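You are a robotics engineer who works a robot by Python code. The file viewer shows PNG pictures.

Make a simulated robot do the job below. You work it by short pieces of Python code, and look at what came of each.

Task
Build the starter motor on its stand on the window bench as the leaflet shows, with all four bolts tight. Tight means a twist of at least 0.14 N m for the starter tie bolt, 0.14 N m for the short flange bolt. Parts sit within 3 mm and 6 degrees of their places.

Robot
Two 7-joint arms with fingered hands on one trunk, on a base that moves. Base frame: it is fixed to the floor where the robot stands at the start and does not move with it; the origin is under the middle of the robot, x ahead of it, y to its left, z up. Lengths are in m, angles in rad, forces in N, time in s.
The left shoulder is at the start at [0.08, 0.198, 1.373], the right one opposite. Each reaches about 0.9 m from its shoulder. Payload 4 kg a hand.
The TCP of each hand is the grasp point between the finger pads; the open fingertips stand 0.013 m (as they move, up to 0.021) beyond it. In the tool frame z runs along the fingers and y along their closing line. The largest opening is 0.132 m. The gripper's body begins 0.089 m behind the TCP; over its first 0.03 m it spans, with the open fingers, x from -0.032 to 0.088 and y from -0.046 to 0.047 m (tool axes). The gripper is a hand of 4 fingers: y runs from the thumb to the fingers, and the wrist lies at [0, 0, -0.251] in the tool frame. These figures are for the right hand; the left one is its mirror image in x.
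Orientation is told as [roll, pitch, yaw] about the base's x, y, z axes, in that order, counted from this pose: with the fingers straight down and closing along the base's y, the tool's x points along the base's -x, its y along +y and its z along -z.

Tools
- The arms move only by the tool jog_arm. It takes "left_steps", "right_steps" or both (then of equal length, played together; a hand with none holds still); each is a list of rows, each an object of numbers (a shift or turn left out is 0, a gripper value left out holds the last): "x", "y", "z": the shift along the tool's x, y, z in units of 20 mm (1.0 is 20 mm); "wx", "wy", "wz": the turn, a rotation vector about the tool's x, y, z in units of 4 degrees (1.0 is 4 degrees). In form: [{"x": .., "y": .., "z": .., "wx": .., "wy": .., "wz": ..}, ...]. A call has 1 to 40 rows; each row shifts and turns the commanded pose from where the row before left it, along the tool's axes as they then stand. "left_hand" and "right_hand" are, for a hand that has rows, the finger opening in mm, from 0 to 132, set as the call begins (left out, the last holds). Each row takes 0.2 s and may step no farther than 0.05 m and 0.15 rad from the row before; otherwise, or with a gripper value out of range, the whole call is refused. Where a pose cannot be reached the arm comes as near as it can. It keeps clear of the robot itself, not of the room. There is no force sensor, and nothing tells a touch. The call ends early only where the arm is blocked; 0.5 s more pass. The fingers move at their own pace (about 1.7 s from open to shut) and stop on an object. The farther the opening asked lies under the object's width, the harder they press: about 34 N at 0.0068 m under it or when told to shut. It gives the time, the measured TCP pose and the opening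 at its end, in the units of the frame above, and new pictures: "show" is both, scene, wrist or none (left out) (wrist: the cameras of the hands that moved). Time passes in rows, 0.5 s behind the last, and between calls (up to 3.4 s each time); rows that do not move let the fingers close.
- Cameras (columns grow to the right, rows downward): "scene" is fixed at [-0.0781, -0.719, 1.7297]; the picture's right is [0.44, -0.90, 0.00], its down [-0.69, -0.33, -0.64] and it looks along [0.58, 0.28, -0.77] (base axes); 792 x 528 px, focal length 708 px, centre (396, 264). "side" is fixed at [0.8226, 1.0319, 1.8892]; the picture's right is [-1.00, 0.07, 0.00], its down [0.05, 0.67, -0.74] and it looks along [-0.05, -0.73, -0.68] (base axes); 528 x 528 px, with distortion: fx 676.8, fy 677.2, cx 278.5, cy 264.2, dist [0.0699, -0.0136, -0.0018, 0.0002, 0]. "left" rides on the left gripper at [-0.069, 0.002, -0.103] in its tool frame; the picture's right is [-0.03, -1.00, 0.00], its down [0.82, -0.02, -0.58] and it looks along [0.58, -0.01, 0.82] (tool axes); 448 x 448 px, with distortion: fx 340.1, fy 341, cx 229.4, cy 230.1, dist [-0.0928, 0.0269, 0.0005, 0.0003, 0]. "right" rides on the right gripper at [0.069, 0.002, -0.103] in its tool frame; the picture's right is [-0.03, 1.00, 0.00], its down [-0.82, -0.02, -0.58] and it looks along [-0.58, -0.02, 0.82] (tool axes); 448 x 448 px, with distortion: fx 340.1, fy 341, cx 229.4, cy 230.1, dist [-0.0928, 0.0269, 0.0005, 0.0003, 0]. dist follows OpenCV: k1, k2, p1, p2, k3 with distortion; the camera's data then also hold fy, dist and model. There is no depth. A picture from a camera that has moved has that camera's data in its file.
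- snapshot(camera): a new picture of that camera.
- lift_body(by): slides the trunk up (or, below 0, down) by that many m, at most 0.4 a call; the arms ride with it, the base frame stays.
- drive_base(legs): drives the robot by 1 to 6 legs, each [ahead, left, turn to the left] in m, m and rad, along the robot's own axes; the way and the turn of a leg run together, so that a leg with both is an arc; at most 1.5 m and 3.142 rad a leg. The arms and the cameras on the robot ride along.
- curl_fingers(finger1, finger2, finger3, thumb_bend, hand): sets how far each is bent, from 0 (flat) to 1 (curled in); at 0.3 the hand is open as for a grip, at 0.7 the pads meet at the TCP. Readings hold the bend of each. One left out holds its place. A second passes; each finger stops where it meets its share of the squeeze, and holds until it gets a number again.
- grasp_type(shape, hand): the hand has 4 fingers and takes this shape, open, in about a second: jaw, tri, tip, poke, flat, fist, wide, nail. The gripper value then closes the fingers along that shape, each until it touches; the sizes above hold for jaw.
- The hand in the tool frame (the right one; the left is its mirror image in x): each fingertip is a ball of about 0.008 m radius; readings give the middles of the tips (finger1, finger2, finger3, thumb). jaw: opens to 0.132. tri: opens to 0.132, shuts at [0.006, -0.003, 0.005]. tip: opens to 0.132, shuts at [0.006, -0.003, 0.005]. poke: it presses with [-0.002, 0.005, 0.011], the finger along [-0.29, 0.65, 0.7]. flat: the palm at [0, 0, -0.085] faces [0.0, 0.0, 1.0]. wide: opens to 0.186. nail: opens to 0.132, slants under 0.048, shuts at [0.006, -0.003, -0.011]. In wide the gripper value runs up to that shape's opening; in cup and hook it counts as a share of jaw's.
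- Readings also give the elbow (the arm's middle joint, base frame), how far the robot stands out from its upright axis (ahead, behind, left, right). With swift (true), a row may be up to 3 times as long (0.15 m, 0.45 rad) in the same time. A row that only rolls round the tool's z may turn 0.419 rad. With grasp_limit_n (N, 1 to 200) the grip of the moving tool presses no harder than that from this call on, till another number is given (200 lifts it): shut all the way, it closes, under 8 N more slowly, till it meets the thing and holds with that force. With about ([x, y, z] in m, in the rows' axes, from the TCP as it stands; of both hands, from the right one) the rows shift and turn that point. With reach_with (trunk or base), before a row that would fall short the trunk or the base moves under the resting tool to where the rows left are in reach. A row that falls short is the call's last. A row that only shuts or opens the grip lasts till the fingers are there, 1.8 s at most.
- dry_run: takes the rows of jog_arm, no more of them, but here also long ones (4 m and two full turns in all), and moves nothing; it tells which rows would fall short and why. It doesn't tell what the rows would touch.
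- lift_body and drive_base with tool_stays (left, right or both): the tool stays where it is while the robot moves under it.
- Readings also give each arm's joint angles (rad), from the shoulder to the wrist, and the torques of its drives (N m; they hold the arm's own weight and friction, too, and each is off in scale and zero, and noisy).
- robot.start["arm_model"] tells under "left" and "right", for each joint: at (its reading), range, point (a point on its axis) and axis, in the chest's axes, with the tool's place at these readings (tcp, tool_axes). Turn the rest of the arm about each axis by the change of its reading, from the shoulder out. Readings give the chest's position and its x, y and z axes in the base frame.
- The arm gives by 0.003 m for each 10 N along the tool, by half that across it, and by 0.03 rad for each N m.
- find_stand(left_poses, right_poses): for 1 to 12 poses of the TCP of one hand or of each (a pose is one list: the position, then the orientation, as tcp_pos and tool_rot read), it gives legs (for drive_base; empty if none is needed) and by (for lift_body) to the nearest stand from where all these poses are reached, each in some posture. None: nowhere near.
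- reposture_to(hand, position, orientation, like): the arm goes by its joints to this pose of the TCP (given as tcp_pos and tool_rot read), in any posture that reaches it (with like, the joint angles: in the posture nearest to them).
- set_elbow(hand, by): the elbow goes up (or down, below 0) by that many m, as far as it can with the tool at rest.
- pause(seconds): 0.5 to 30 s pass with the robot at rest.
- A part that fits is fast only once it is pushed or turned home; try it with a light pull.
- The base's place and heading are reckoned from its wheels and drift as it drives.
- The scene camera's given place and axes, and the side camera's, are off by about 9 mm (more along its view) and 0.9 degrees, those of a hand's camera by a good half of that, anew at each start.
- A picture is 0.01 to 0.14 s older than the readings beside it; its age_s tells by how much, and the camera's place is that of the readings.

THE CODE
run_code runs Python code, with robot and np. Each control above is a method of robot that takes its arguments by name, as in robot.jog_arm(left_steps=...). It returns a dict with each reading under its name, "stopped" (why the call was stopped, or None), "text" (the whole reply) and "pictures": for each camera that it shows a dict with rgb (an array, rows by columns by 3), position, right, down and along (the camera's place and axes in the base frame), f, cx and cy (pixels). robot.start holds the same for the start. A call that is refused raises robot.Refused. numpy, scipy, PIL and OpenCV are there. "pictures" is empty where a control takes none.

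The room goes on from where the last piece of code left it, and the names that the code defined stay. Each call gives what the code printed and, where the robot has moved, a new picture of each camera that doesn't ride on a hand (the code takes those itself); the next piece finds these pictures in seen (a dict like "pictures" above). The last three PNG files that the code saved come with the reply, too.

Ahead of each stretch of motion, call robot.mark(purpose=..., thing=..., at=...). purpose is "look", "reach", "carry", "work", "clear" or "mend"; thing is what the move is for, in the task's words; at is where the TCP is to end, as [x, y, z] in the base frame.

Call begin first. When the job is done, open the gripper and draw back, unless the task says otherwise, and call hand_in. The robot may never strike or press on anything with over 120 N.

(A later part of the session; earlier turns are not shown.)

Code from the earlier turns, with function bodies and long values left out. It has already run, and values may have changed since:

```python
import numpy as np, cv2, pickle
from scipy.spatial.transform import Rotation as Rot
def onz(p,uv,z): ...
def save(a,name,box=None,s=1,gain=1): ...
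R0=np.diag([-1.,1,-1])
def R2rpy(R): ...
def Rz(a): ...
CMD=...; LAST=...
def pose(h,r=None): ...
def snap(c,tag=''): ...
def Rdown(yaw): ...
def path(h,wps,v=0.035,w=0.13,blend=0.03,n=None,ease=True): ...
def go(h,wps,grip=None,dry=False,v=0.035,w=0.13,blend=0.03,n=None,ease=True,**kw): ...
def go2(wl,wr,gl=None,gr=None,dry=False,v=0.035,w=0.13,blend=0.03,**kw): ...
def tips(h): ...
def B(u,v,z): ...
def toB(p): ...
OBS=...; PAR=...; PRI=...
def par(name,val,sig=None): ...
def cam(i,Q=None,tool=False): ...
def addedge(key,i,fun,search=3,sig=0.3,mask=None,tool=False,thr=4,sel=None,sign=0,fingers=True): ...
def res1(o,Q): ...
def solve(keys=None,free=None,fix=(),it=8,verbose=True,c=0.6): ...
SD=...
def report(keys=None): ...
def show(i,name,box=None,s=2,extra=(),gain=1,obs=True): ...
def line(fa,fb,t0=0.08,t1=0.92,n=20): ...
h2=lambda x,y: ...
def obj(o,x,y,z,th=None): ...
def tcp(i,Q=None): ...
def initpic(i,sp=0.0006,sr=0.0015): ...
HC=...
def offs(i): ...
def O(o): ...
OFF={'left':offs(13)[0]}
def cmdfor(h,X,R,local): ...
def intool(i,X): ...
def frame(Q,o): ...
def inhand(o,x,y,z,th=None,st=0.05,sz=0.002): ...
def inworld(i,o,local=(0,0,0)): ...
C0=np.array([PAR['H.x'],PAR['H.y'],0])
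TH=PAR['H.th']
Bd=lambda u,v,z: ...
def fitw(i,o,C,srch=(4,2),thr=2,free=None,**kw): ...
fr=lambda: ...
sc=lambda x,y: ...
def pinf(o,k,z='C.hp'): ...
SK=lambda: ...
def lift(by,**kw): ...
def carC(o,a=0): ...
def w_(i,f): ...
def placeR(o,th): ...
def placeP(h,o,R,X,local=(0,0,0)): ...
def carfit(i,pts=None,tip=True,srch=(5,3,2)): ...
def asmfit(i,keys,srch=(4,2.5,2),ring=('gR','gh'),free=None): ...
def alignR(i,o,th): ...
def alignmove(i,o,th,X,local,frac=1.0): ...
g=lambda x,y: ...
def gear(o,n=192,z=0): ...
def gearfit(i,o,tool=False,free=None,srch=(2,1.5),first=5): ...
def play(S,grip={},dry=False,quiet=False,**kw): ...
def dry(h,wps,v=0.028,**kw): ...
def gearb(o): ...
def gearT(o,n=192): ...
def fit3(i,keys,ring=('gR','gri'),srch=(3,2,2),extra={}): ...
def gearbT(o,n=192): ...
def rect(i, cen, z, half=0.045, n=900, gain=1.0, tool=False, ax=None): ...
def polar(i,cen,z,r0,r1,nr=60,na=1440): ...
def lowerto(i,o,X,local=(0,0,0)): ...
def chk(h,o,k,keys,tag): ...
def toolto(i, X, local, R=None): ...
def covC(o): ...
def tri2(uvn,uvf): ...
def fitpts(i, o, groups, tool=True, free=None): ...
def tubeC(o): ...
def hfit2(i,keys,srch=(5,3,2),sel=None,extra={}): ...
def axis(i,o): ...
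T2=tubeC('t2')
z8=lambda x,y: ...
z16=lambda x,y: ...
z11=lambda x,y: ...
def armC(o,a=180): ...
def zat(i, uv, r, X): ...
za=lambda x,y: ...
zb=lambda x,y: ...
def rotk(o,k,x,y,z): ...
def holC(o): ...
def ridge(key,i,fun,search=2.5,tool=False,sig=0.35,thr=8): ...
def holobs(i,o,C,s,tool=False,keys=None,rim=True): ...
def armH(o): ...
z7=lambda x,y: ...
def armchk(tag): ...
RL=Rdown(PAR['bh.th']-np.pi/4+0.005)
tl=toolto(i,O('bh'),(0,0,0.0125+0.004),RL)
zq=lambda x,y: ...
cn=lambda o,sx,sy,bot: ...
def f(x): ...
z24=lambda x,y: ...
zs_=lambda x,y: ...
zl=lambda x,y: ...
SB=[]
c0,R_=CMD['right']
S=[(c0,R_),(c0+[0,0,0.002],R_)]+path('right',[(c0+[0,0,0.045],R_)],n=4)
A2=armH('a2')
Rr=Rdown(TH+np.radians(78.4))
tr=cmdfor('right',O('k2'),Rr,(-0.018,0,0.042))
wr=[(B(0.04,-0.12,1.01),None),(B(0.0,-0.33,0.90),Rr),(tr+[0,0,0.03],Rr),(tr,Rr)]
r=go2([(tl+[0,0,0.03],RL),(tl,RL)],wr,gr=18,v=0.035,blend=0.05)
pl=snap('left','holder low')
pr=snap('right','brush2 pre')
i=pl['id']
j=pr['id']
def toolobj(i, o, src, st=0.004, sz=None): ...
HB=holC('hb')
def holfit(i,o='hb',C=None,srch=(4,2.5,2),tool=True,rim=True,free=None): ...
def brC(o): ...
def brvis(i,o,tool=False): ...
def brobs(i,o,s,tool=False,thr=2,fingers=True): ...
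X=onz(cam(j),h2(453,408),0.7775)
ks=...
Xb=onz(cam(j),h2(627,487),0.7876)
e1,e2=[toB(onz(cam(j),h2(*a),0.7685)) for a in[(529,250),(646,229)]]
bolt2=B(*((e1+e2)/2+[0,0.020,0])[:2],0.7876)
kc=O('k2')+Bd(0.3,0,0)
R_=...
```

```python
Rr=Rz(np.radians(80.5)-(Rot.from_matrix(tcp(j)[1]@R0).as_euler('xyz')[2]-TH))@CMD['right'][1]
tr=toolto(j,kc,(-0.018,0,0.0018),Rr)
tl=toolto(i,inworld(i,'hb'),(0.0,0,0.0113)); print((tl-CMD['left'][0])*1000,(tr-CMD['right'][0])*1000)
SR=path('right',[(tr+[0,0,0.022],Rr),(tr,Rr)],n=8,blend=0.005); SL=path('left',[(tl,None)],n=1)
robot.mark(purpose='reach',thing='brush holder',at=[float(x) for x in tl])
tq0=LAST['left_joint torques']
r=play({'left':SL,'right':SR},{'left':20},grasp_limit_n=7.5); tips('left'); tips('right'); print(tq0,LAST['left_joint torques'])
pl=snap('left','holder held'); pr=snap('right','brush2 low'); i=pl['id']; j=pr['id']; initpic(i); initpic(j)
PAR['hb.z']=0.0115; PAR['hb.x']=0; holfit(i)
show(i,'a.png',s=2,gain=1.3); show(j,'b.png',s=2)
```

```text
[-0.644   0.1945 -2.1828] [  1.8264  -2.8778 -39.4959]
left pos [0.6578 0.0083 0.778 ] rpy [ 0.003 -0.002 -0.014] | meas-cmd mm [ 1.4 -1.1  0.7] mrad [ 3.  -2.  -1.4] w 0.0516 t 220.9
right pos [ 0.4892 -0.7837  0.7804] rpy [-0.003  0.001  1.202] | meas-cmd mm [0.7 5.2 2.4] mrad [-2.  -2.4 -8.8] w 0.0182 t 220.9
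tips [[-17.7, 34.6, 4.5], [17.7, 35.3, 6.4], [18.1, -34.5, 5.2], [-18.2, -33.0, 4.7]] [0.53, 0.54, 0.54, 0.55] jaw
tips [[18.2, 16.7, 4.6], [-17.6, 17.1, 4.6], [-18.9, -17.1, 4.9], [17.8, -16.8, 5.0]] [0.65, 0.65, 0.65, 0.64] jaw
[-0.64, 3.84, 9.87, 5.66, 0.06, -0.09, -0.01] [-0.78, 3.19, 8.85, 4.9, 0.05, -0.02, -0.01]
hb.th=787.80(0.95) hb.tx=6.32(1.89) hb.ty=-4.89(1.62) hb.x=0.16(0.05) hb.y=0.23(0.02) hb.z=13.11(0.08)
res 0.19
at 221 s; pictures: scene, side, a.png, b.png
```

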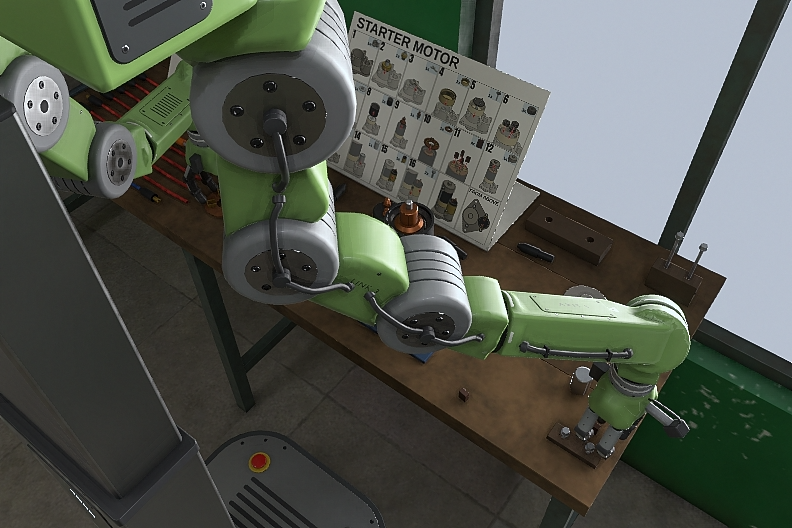

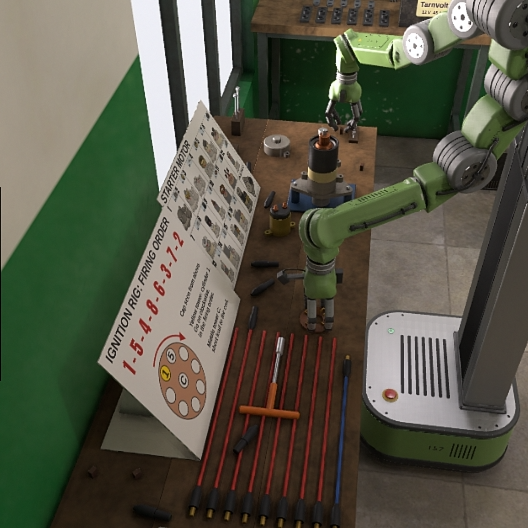

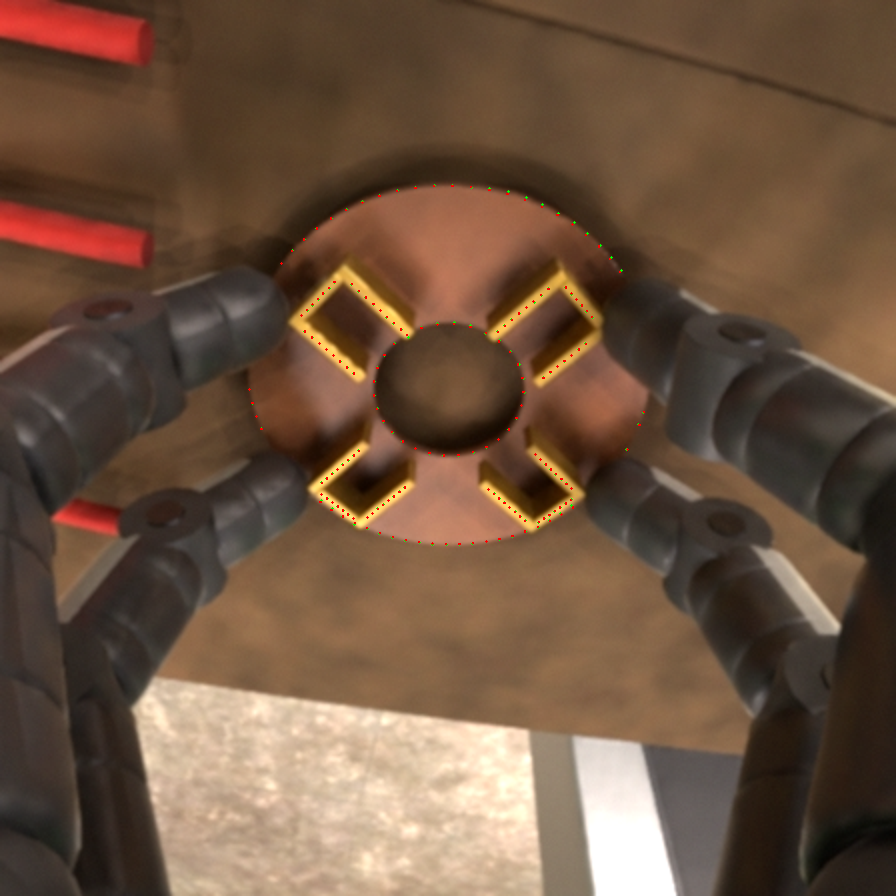

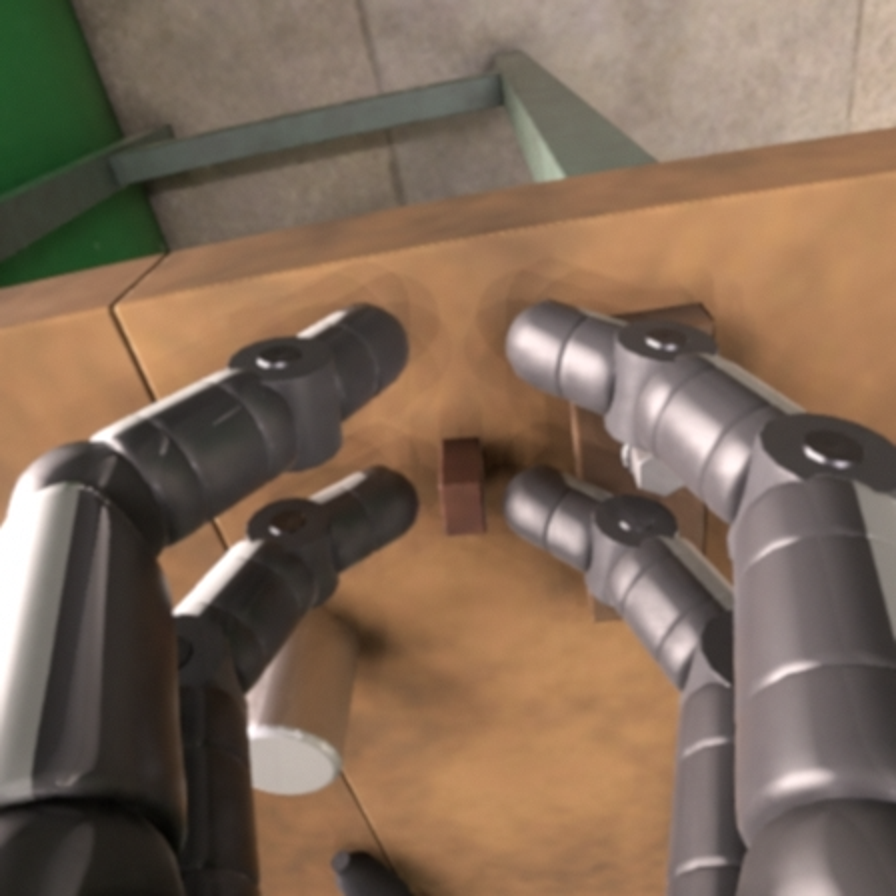

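```python
toolobj(j,'hk','k2',st=0.01,sz=0.001)
def brfit(i,o,srch=(3,1.5,1.5),thr=2,fingers=True):
    for s in srch:
        ks=brobs(i,o,s,tool=True,thr=thr,fingers=fingers); solve(ks,free=[o],verbose=False)
    print(' '.join('%s=%.2f(%.2f)'%(n,PAR[n]*1000,SD.get(n,0)*1000) for n in PAR if n.startswith(o+'.'))); report(ks)
brfit(j,'hk')
robot.mark(purpose='reach',thing='brush',at=[float(x) for x in CMD['right'][0]])
r=play({'left':[tuple(CMD['left'])]*7,'right':[tuple(CMD['right'])]*7},{'right':0},grasp_limit_n=7); tips('left'); tips('right'); print(LAST['left_joint torques'])
pl=snap('left','holder held'); pr=snap('right','brush2 held'); i=pl['id']; j=pr['id']; initpic(i); initpic(j); holfit(i); brfit(j,'hk',fingers=False)
show(i,'a.png',s=2,gain=1.3); show(j,'b.png',box=(170,190,290,300),s=7)
```

```text
hk.x=-19.72(0.29) hk.y=0.62(0.04) hk.z=5.02(0.37) hk.th=61.52(10.63) hk.tx=2.48(6.93) hk.ty=-27.26(4.36)
hkt0@143:0.28/7 hkt1@143:0.11/7 hkt2@143:0.43/5 hkt3@143:0.21/7 hkb3@143:0.10/7 hkv0@143:0.08/7
left pos [0.6569 0.0086 0.7784] rpy [ 0.003 -0.002 -0.014] | meas-cmd mm [ 0.5 -0.8  1.1] mrad [ 3.  -2.  -1.4] w 0.0516 t 223.0
right pos [ 0.4893 -0.7833  0.7799] rpy [-0.003  0.001  1.202] | meas-cmd mm [0.8 5.6 1.9] mrad [-2.  -2.4 -8.8] w 0.0006 t 223.0
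tips [[-17.7, 34.6, 4.5], [17.7, 35.3, 6.4], [18.1, -34.5, 5.2], [-18.2, -33.0, 4.7]] [0.53, 0.54, 0.54, 0.55] jaw
tips [[18.5, 6.1, 3.5], [-18.1, 11.6, 5.0], [-18.3, -8.9, 5.4], [18.1, -4.6, 4.6]] [0.71, 0.68, 0.69, 0.7] jaw
[-0.61, 3.23, 8.75, 4.58, 0.1, 0.01, -0.03]
hb.th=790.26(0.94) hb.tx=9.79(1.89) hb.ty=-2.32(1.60) hb.x=0.11(0.05) hb.y=0.27(0.02) hb.z=13.09(0.08)
res 0.18
hk.x=-19.19(0.29) hk.y=1.17(0.04) hk.z=3.48(0.37) hk.th=-0.23(10.55) hk.tx=8.53(7.36) hk.ty=-34.85(4.45)
hkt0@145:0.44/4 hkt1@145:0.11/7 hkt2@145:0.55/6 hkt3@145:0.35/7 hkb3@145:0.35/7 hkv0@145:0.13/7 hkv3@145:1.31/4
at 223 s; pictures: scene, side, a.png, b.png
```

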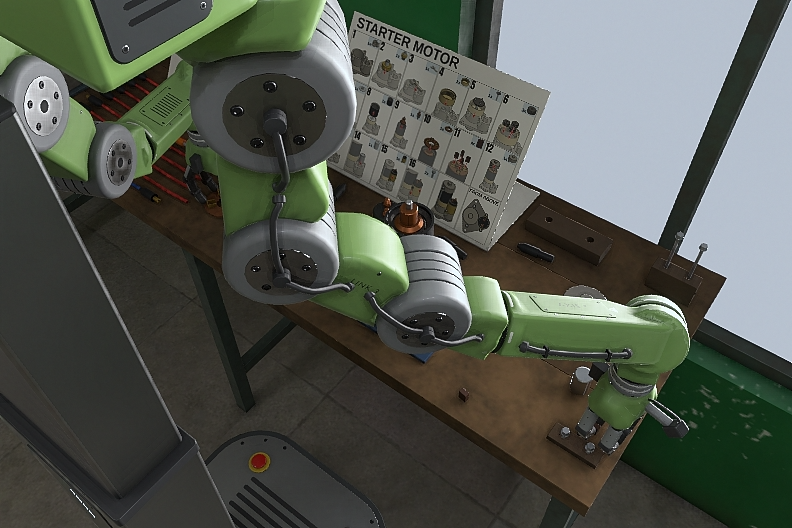

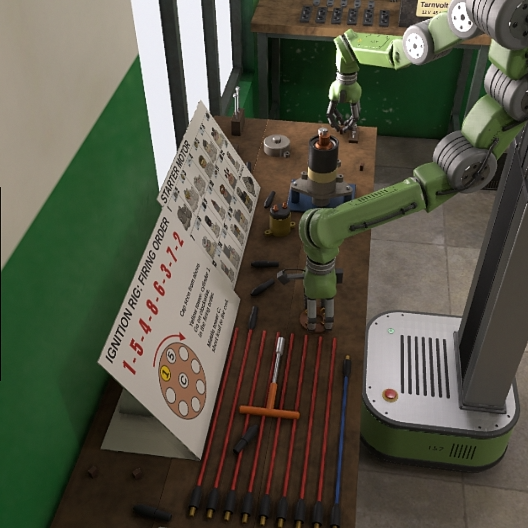

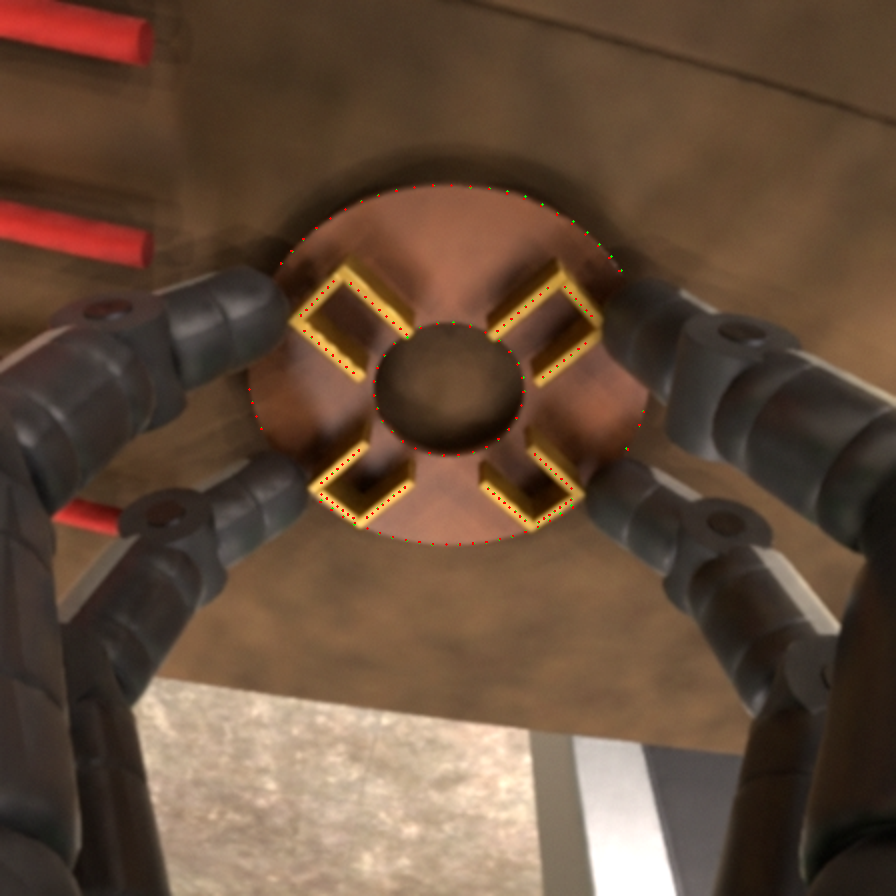

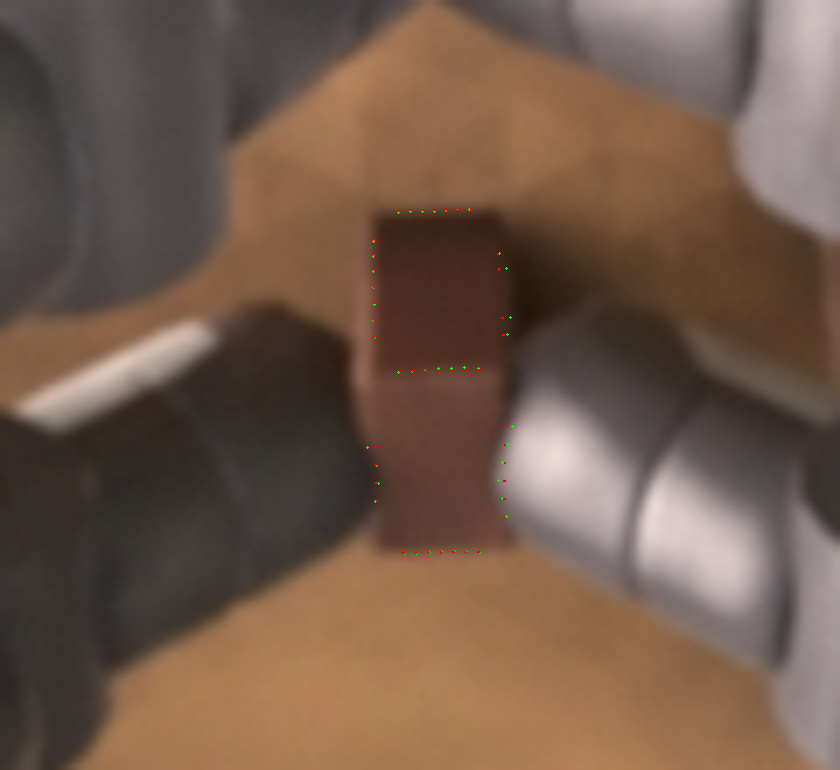

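```python
robot.mark(purpose='carry',thing='brush holder',at=[float(x) for x in B(0,0,0.975)])
c0,R_=CMD['left']; SL=[(c0+[0,0,z],R_) for z in (0.001,0.002,0.004,0.007,0.011,0.014,0.016)]
SR=path('right',[(CMD['right'][0]+[0,0,0.04],None)],n=7)
r=play({'left':SL,'right':SR}); tips('left'); tips('right')
pl=snap('left','holder lifted'); pr=snap('right','brush2 lifted'); i=pl['id']; j=pr['id']; initpic(i); initpic(j)
PRI['hb.tx']=(0,0.05); PRI['hb.ty']=(0,0.05); holfit(i); brfit(j,'hk',fingers=False)
show(i,'a.png',s=2,gain=1.3); show(j,'b.png',s=2)
```

```text
left pos [0.6571 0.009  0.7932] rpy [ 0.001 -0.002 -0.014] | meas-cmd mm [ 0.7 -0.4 -0.1] mrad [ 1.  -2.  -1.4] w 0.0516 t 224.7
right pos [ 0.4889 -0.7825  0.8192] rpy [-0.005  0.001  1.202] | meas-cmd mm [0.4 6.4 1.2] mrad [-2.7 -4.3 -8.8] w 0.0006 t 224.7
tips [[-17.7, 34.6, 4.5], [17.7, 35.3, 6.4], [18.1, -34.5, 5.2], [-18.2, -33.0, 4.7]] [0.54, 0.54, 0.54, 0.55] jaw
tips [[18.5, 6.1, 3.5], [-18.1, 11.6, 5.0], [-18.3, -8.9, 5.4], [18.1, -4.6, 4.6]] [0.71, 0.68, 0.69, 0.7] jaw
hb.th=790.39(0.98) hb.tx=12.45(2.16) hb.ty=-3.52(1.76) hb.x=0.15(0.06) hb.y=0.25(0.02) hb.z=13.20(0.09)
res 0.18
hk.x=-19.14(0.29) hk.y=1.22(0.04) hk.z=3.43(0.36) hk.th=6.07(9.88) hk.tx=1.42(7.54) hk.ty=-35.23(4.41)
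hkt0@147:0.17/5 hkt1@147:0.06/7 hkt2@147:1.06/6 hkt3@147:0.33/7 hkb3@147:0.31/7 hkv0@147:0.52/7 hkv3@147:1.28/7
at 225 s; pictures: scene, side, a.png, b.png
```

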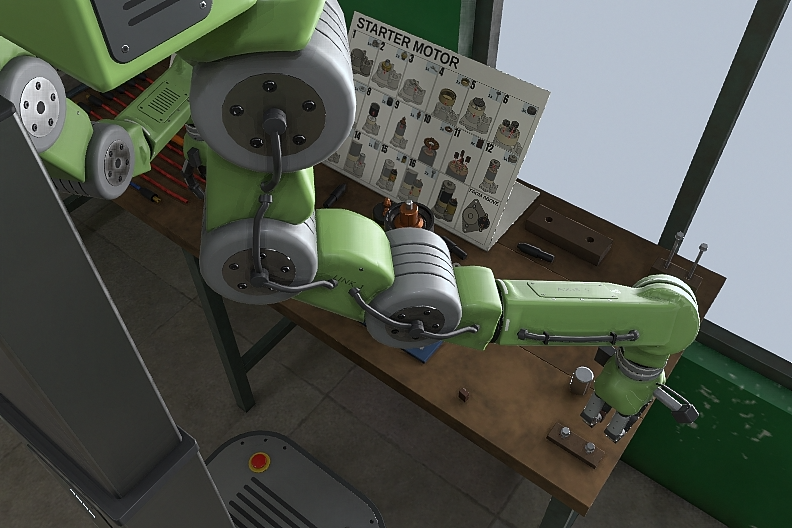

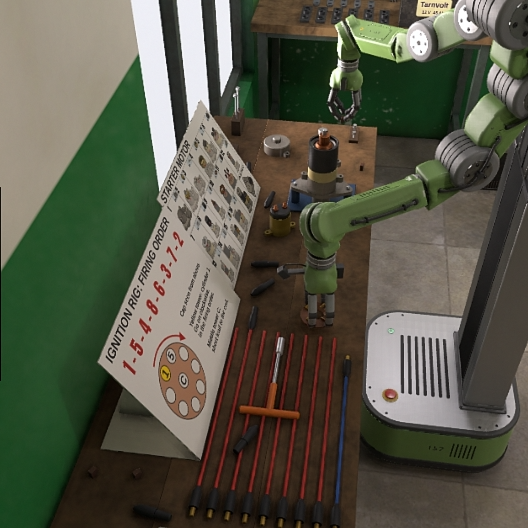

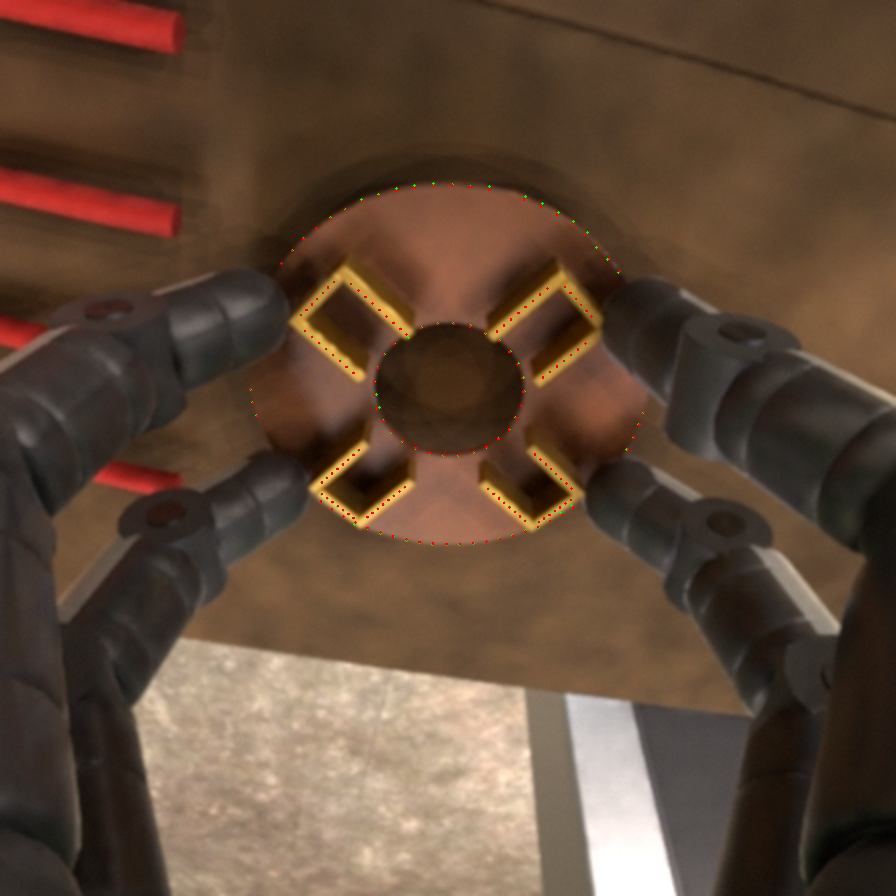

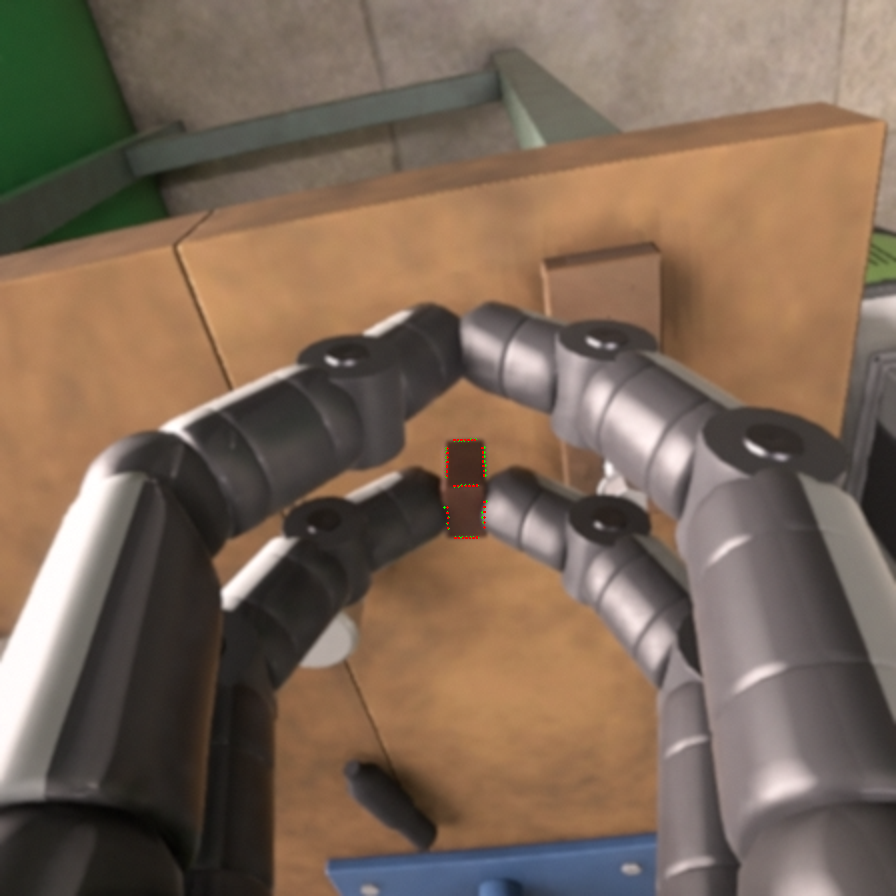

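```python
def resync(h):
    p,R=pose(h); cp,cR=CMD[h]; dz=Rot.from_matrix(R@cR.T).as_rotvec()[2]
    CMD[h]=[p.copy(),Rz(dz)@cR]; OFF[h]=np.zeros(3)
resync('right')
wl=[(B(0.04,0.33,0.83),Rdown(TH+np.radians(5)))]
wr=[(B(-0.02,-0.36,0.88),None),(B(0.05,-0.22,0.985),Rdown(TH+np.radians(115)))]
robot.mark(purpose='carry',thing='brush holder',at=[float(x) for x in B(0,0,0.975)])
r=go2(wl,wr,v=0.032,blend=0.05); tips('left')
pl=snap('left','holder way'); i=pl['id']; initpic(i); holfit(i)
show(i,'a.png',s=2,gain=1.3)
```

```text
left pos [ 0.7079 -0.0986  0.8297] rpy [ 0.003 -0.004 -0.12 ] | meas-cmd mm [ 1.3 -2.  -0.3] mrad [ 2.5 -4.3 -4.2] w 0.0516 t 227.3
right pos [ 0.6055 -0.6367  0.9864] rpy [0.002 0.002 1.807] | meas-cmd mm [-0.   0.6  1.4] mrad [-2.4  1.5  2.9] w 0.0006 t 227.3
tips [[-17.7, 34.6, 4.5], [17.7, 35.3, 6.4], [18.1, -34.5, 5.2], [-18.2, -33.0, 4.7]] [0.54, 0.54, 0.54, 0.55] jaw
hb.th=792.47(0.99) hb.tx=14.74(2.18) hb.ty=-5.63(1.78) hb.x=0.12(0.06) hb.y=0.29(0.02) hb.z=13.30(0.09)
res 0.22
at 227 s; pictures: scene, side, a.png
```

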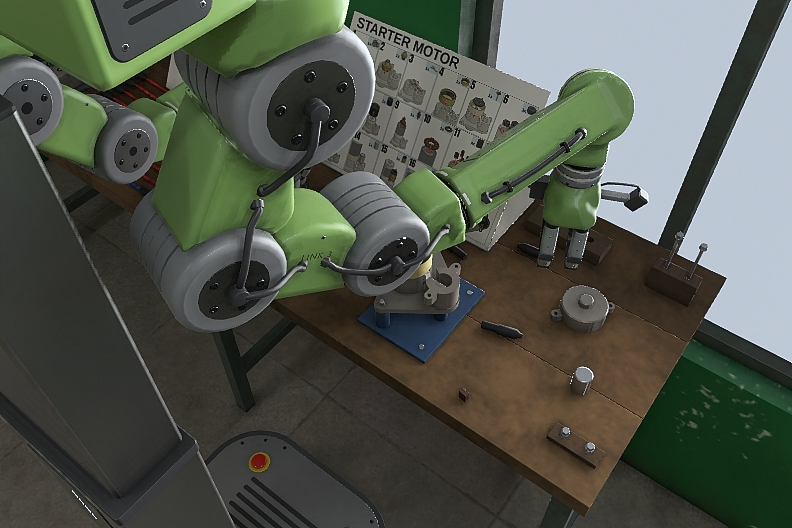

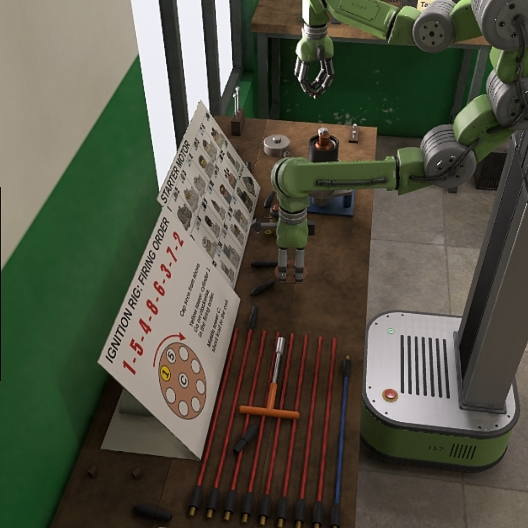

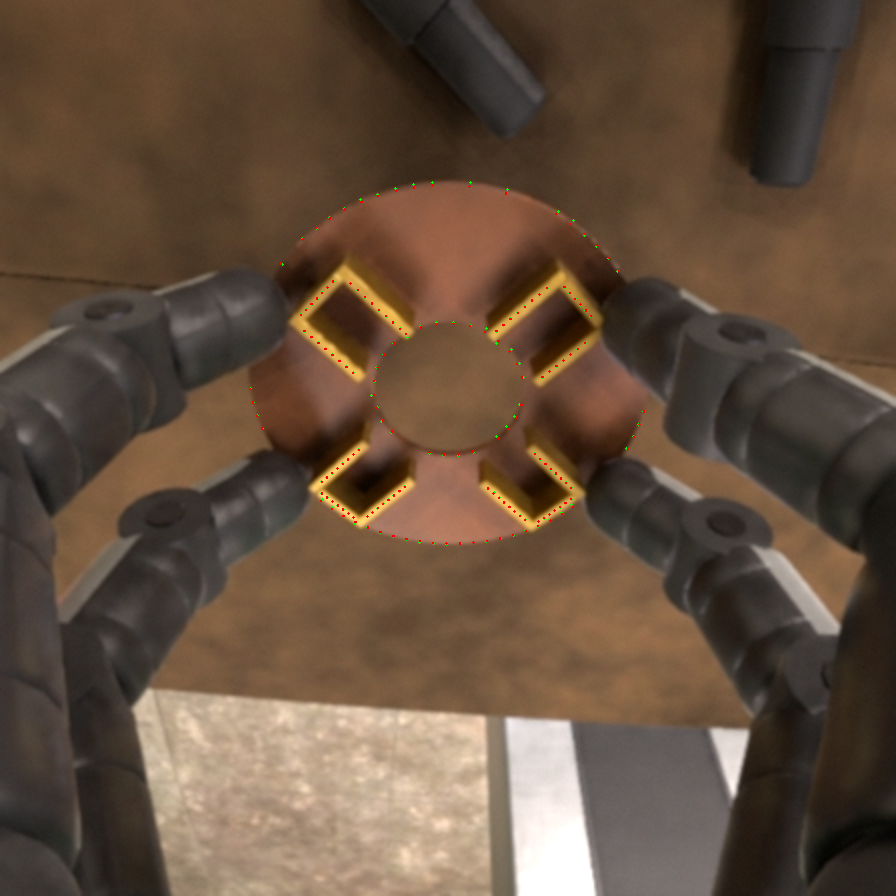

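```python
X=O('t2').copy(); X[2]=0.991
tl,RL=alignmove(i,'hb',TH+np.pi/4+(np.round((Rot.from_matrix(tcp(i)[1]@frame(PAR,'hb')[1]).as_euler('xyz')[2]-TH-np.pi/4)/(np.pi/2)))*np.pi/2,X,(0,0,0)); print(toB(tl),R2rpy(RL))
wl=[(B(0.05,0.22,0.97),None),(B(0.03,0.10,1.027),RL),(tl+[0,0,0.021],RL),(tl,RL)]
dry('left',wl,v=0.028)
r=go('left',wl,v=0.026,blend=0.014); tips('left')
if r['stopped']: CMD['left']=list(pose('left'))
pl=snap('left','holder hover'); i=pl['id']; initpic(i); holfit(i,rim=False)
show(i,'a.png',s=2,gain=1.3,extra=[T2['R'],A2['st']]+[HC[k] for k in('hF','eF','sF','esF')])
```

```text
[-0.0004 -0.0001  1.0051] [ 0.0113  0.0093 -0.2069]
21 every row is in reach
left pos [ 0.6003 -0.4126  1.003 ] rpy [ 0.014  0.009 -0.21 ] | meas-cmd mm [-0.2 -0.9 -2.1] mrad [ 2.6 -0.9 -3.2] w 0.0516 t 232.2
tips [[-17.7, 34.6, 4.5], [17.7, 35.3, 6.4], [18.1, -34.5, 5.2], [-18.2, -33.0, 4.7]] [0.53, 0.54, 0.54, 0.55] jaw
hb.th=768.21(1.35) hb.tx=-8.87(3.25) hb.ty=27.50(2.90) hb.x=1.18(0.10) hb.y=0.16(0.03) hb.z=15.28(0.14)
res 0.19
at 232 s; pictures: scene, side, a.png
```

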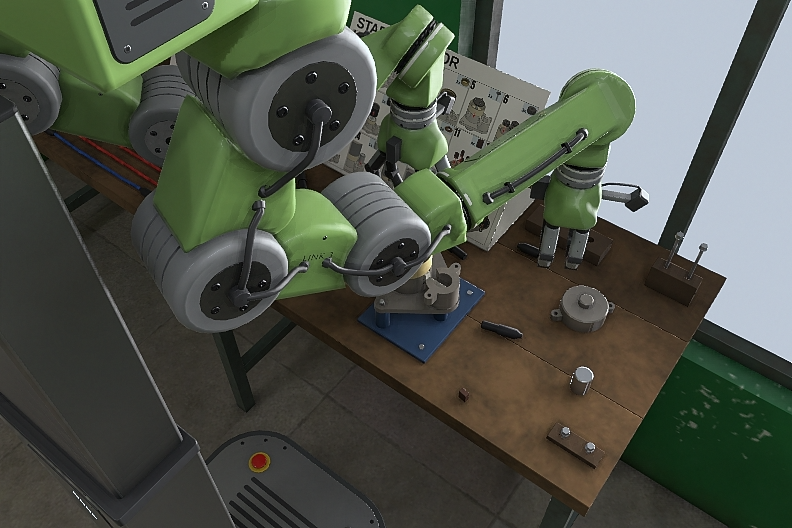

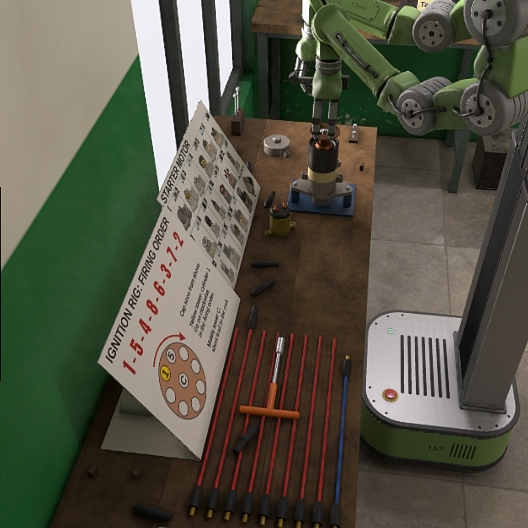

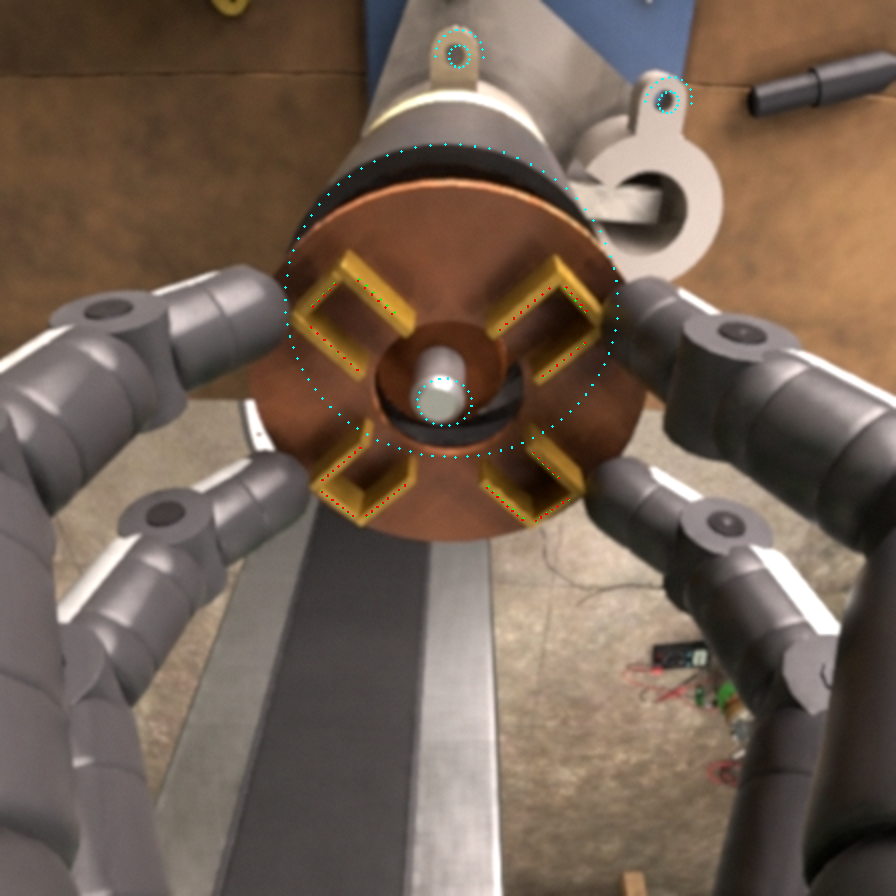

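```python
for k in [k for k in OBS if k[1]==i]: OBS.pop(k)
PAR.update({'hb.th':0.7925,'hb.tx':0.012,'hb.ty':-0.005,'hb.x':0.0001,'hb.y':0.0003,'hb.z':0.0137}); PRI['hb.tx']=(0.012,0.006); PRI['hb.ty']=(-0.005,0.006)
for s in (2,1.5):
    addedge('hbR',i,HB['R'],search=s,thr=2,tool=True,sel=lambda uv:uv[:,1]>150); addedge('hbrh',i,HB['rh'],search=s,thr=1.5,tool=True)
    solve([('hbR',i),('hbrh',i)],free=['hb.x','hb.y','hb.z','hb.tx','hb.ty'])
hfit2(i,['hF','eF','lF1','lF-1','sF','r3','r4'],sel=lambda uv:(uv[:,1]<125)&((uv[:,0]>300)|(uv[:,1]<45)),extra={'a2st':A2['st']},srch=(4,2,1.5))
for s in (2,1.5):
    addedge('t2R',i,T2['R'],search=s,thr=2,sel=lambda uv:uv[:,1]<112); solve([k for k in OBS if k[1]==i and not OBS[k]['tool']],free=['p%d'%i],verbose=False)
report([k for k in OBS if k[1]==i]); print(offs(i))
print('holder',toB(inworld(i,'hb'))*1000,axis(i,'hb'),'tube',toB(O('t2'))*1000,'arm',toB(O('a2'))*1000)
show(i,'a.png',box=(110,0,380,290),s=3.3,gain=1.3,extra=[A2['ct']])
```

```text
hb.tx=7.14(3.51) hb.ty=1.54(3.37) hb.x=0.09(0.12) hb.y=0.15(0.05) hb.z=14.09(0.20)
hb.tx=7.00(3.45) hb.ty=2.33(3.35) hb.x=0.09(0.12) hb.y=0.12(0.05) hb.z=14.13(0.20)
hF@149:0.32/14 eF@149:0.57/12 lF1@149:0.43/5 lF-1@149:0.12/6 sF@149:0.46/14 r3@149:0.09/21 r4@149:0.11/32 a2st@149:0.30/20
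corr [-0.7828 -1.1525  0.2075 -2.1047  0.2222  1.4652] off [-0.8577 -1.8271 -1.1086] [-0.0867 -0.2008 -0.3932]
hbR@149:0.31/28 hbrh@149:0.41/20 hF@149:0.28/14 eF@149:0.91/12 lF1@149:0.62/5 lF-1@149:0.22/6 sF@149:0.41/14 r3@149:0.12/21 r4@149:0.18/32 a2st@149:0.42/20 t2R@149:0.52/24
(array([-0.0003, -0.002 , -0.0004]), array([ 0.0015,  0.0023, -0.0024]))
holder [ -0.5297  -1.7233 990.5587] [ 0.0141 -0.0053  0.9999] tube [  0.4441  -0.1091 958.7503] arm [ -0.3395   0.4226 981.4594]
at 232 s; pictures: a.png
```

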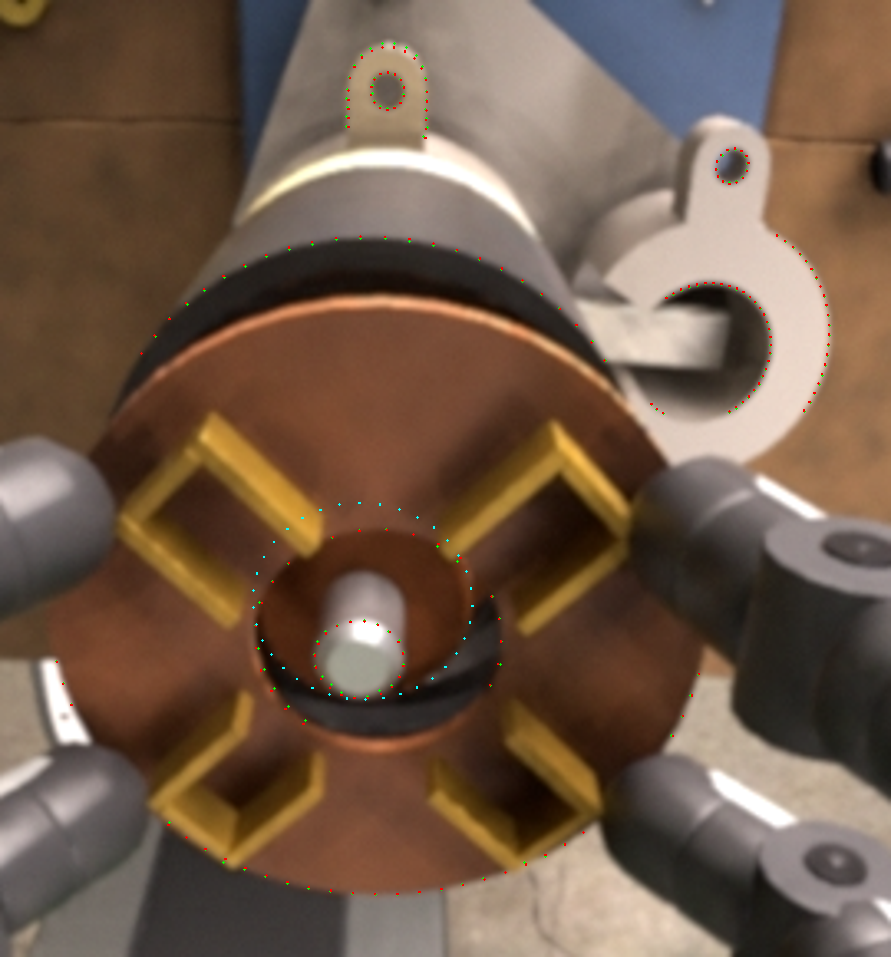

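```python
tl,RL=alignmove(i,'hb',None,B(0.0002,0.0001,0.9612),(0,0,0),frac=0.7); t1,_=alignmove(i,'hb',None,B(-0.0002,0.0004,0.989),(0,0,0),frac=0.7); tq0=LAST['left_joint torques']
print((tl-CMD['left'][0])*1000,(t1-CMD['left'][0])*1000)
robot.mark(purpose='carry',thing='brush holder',at=[float(x) for x in tl])
S=[(t1,RL),(t1-[0,0,0.001],RL)]+[(t1+(tl-t1)*t,RL) for t in (0.15,0.33,0.55,0.75,0.88,0.96,1)]
r=play({'left':S}); tips('left'); print(tq0,LAST['left_joint torques'])
pl=snap('left','holder down'); i=pl['id']; initpic(i)
for s in (3,1.5):
    addedge('hbR',i,HB['R'],search=s,thr=2,tool=True,sel=lambda uv:uv[:,1]>150); solve([('hbR',i)],free=['hb.x','hb.y','hb.z'])
hfit2(i,['hF','eF','lF1','lF-1','sF','r3','r4'],sel=lambda uv:(uv[:,1]<125)&((uv[:,0]>300)|(uv[:,1]<55)),srch=(4,2,1.5))
print('holder',toB(inworld(i,'hb'))*1000,axis(i,'hb'))
show(i,'a.png',s=2,gain=1.3,extra=[A2['ct'],A2['st'],T2['R']])
```

```text
[  0.9563   1.7185 -29.3559] [ 0.625   2.093  -1.5559]
left pos [ 0.5995 -0.4118  0.9749] rpy [ 0.011 -0.003 -0.21 ] | meas-cmd mm [-1.9 -1.8 -0.8] mrad [ 2.9 -3.1 -3.1] w 0.0516 t 234.3
tips [[-17.7, 34.6, 4.5], [18.5, 34.8, 5.1], [18.1, -34.5, 5.2], [-18.2, -33.0, 4.7]] [0.53, 0.54, 0.54, 0.55] jaw
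[-0.22, 9.63, 12.93, 5.75, 0.16, -0.11, -0.04] [-0.5, 7.88, 12.04, 5.43, 0.16, 0.02, -0.01]
hb.x=0.25(0.40) hb.y=0.15(0.10) hb.z=14.21(0.42)
hb.x=0.26(0.40) hb.y=0.15(0.10) hb.z=14.21(0.42)
hF@150:0.26/14 eF@150:0.50/12 lF1@150:0.13/6 lF-1@150:0.13/6 sF@150:0.62/14 r3@150:0.06/15 r4@150:0.09/21
corr [-0.1335 -0.9423 -0.1169 -0.555  -0.0144  1.4059] off [-1.2402 -2.1569 -0.4949] [ 2.3214 -2.5665 -1.1882]
holder [ -0.8128  -0.2422 961.0198] [-0.0003 -0.0034  1.    ]
at 234 s; pictures: scene, side, a.png
```

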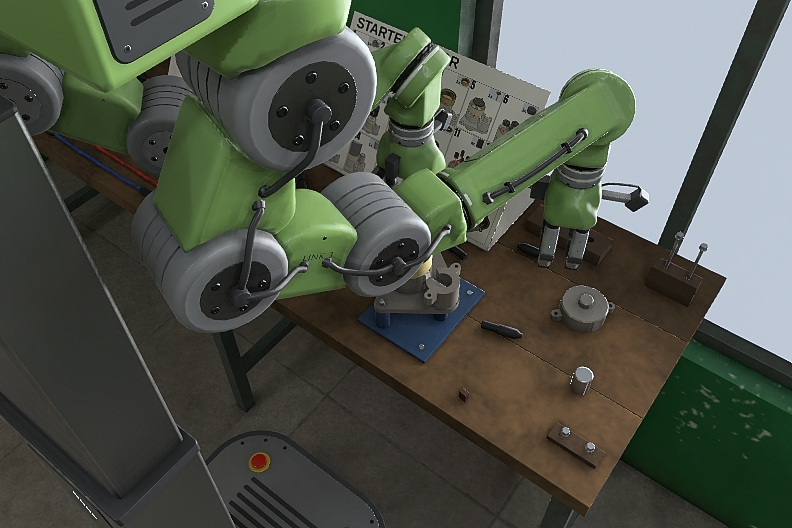

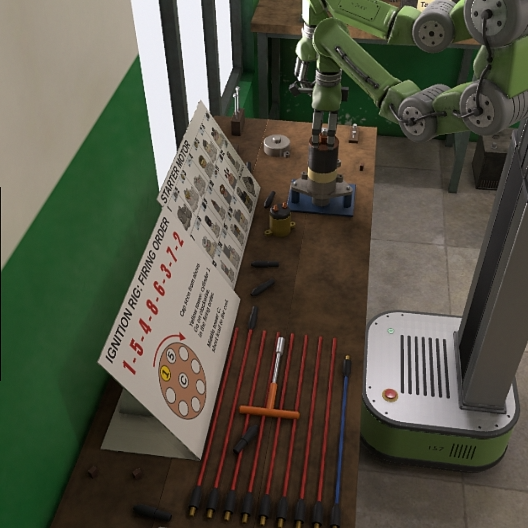

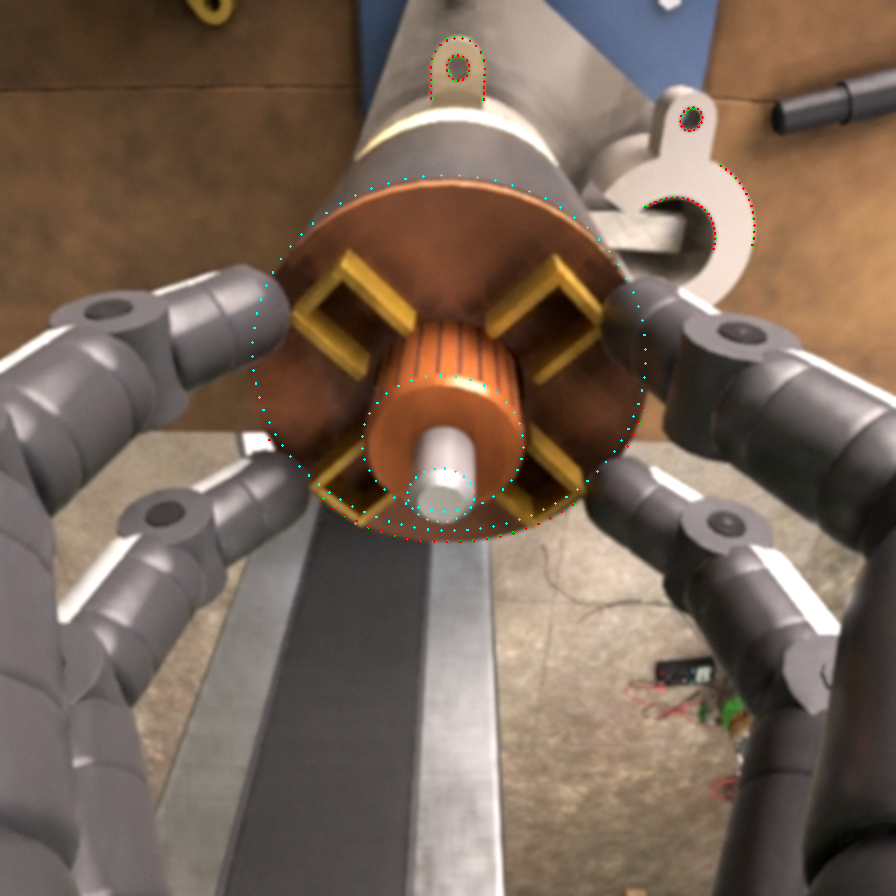

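```python
tq0=LAST['left_joint torques']
r=go('left',[(CMD['left'][0]+Bd(1.0,0.2,-1.2),None)],n=2); print(tq0,LAST['left_joint torques'])
pl=snap('left','holder home'); i=pl['id']; initpic(i)
for s in (3,1.5):
    addedge('hbR',i,HB['R'],search=s,thr=2,tool=True,sel=lambda uv:uv[:,1]>150); solve([('hbR',i)],free=['hb.x','hb.y','hb.z'],verbose=s<2)
KH=['hF','eF','lF1','lF-1','sF','r3','r4']
hfit2(i,KH,sel=lambda uv:(uv[:,1]<125)&((uv[:,0]>300)|(uv[:,1]<55)),srch=(4,2,1.5))
print('holder',toB(inworld(i,'hb'))*1000,axis(i,'hb'))
c0,R_=CMD['left']
robot.mark(purpose='clear',thing='brush holder',at=[float(x) for x in c0+[0,0,0.045]])
S=[(c0,R_),(c0+[0,0,0.002],R_)]+path('left',[(c0+[0,0,0.046],Rdown(TH))],n=4)
r=play({'left':S},{'left':66},grasp_limit_n=10)
pl=snap('left','holder set'); i=pl['id']; initpic(i)
hfit2(i,KH,sel=lambda uv:(uv[:,1]<125)&((uv[:,0]>285)|(uv[:,1]<45)),srch=(4,2,1.5))
obj('b2',C0[0],C0[1],0.961,TH+np.pi/4); par('b2.tx',0,0.01); par('b2.ty',0,0.01); B2=holC('b2')
fitw(i,'b2',{'R':B2['R']},srch=(4,2),free=['b2.x','b2.y','b2.z','b2.tx','b2.ty']); fitw(i,'a2',{'ct':A2['ct'],'st':A2['st']},srch=(4,2))
print('holder',toB(O('b2'))*1000,'armature',toB(O('a2'))*1000)
show(i,'a.png',box=(110,0,380,290),s=3.3,gain=1.3,extra=[f for k,f in B2.items() if k[0] in 'eab'])
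s=snap('side'); save(s['rgb'],'c.png',box=(280,100,370,210),s=8,gain=1.5)
```

```text
left pos [ 0.6012 -0.4107  0.975 ] rpy [ 0.011 -0.001 -0.21 ] | meas-cmd mm [-1.3 -0.7  0.5] mrad [ 3.3 -1.1 -3.1] w 0.0516 t 234.8
[-0.5, 7.88, 12.04, 5.43, 0.16, 0.02, -0.01] [0.15, 8.26, 10.94, 4.72, -0.16, -0.46, -0.07]
hb.x=0.53(0.40) hb.y=0.09(0.09) hb.z=14.24(0.42)
hF@151:0.24/14 eF@151:0.49/12 lF1@151:0.46/6 lF-1@151:0.16/6 sF@151:0.50/14 r3@151:0.07/15 r4@151:0.10/20
corr [-0.2662 -1.7216 -0.4738 -1.0756  0.1413  1.0826] off [-1.5278 -2.3775  0.3552] [ 1.998  -0.7937 -1.299 ]
holder [ -0.3518  -0.3898 960.6423] [ 0.0014 -0.0027  1.    ]
left pos [ 0.6027 -0.412   1.0198] rpy [ 0.007  0.    -0.204] | meas-cmd mm [ 0.2 -2.  -0.7] mrad [ 6.9 -1.4 -1. ] w 0.066 t 237.1
hF@152:0.50/14 eF@152:0.32/12 lF1@152:0.18/5 lF-1@152:0.21/5 sF@152:0.65/14 r3@152:0.05/21 r4@152:0.22/34
corr [-0.7878 -1.196  -0.1251 -1.095   0.6403  1.5716] off [-0.1158 -2.7001 -1.1505] [ 5.7207 -1.7772  0.1397]
b2.tx=1.81(6.68) b2.ty=-6.92(6.36) b2.x=600.85(0.10) b2.y=-411.92(0.08) b2.z=960.80(0.28)
b2R@152:0.16/78
a2.tx=3.19(5.42) a2.ty=-6.47(5.73) a2.x=600.84(0.23) a2.y=-411.75(0.07) a2.z=981.02(0.46)
a2ct@152:0.47/32 a2st@152:0.44/19
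holder [ -0.0184  -0.1744 960.8049] armature [ -0.0629  -0.0067 981.0217]
at 237 s; pictures: scene, side, a.png, c.png
```

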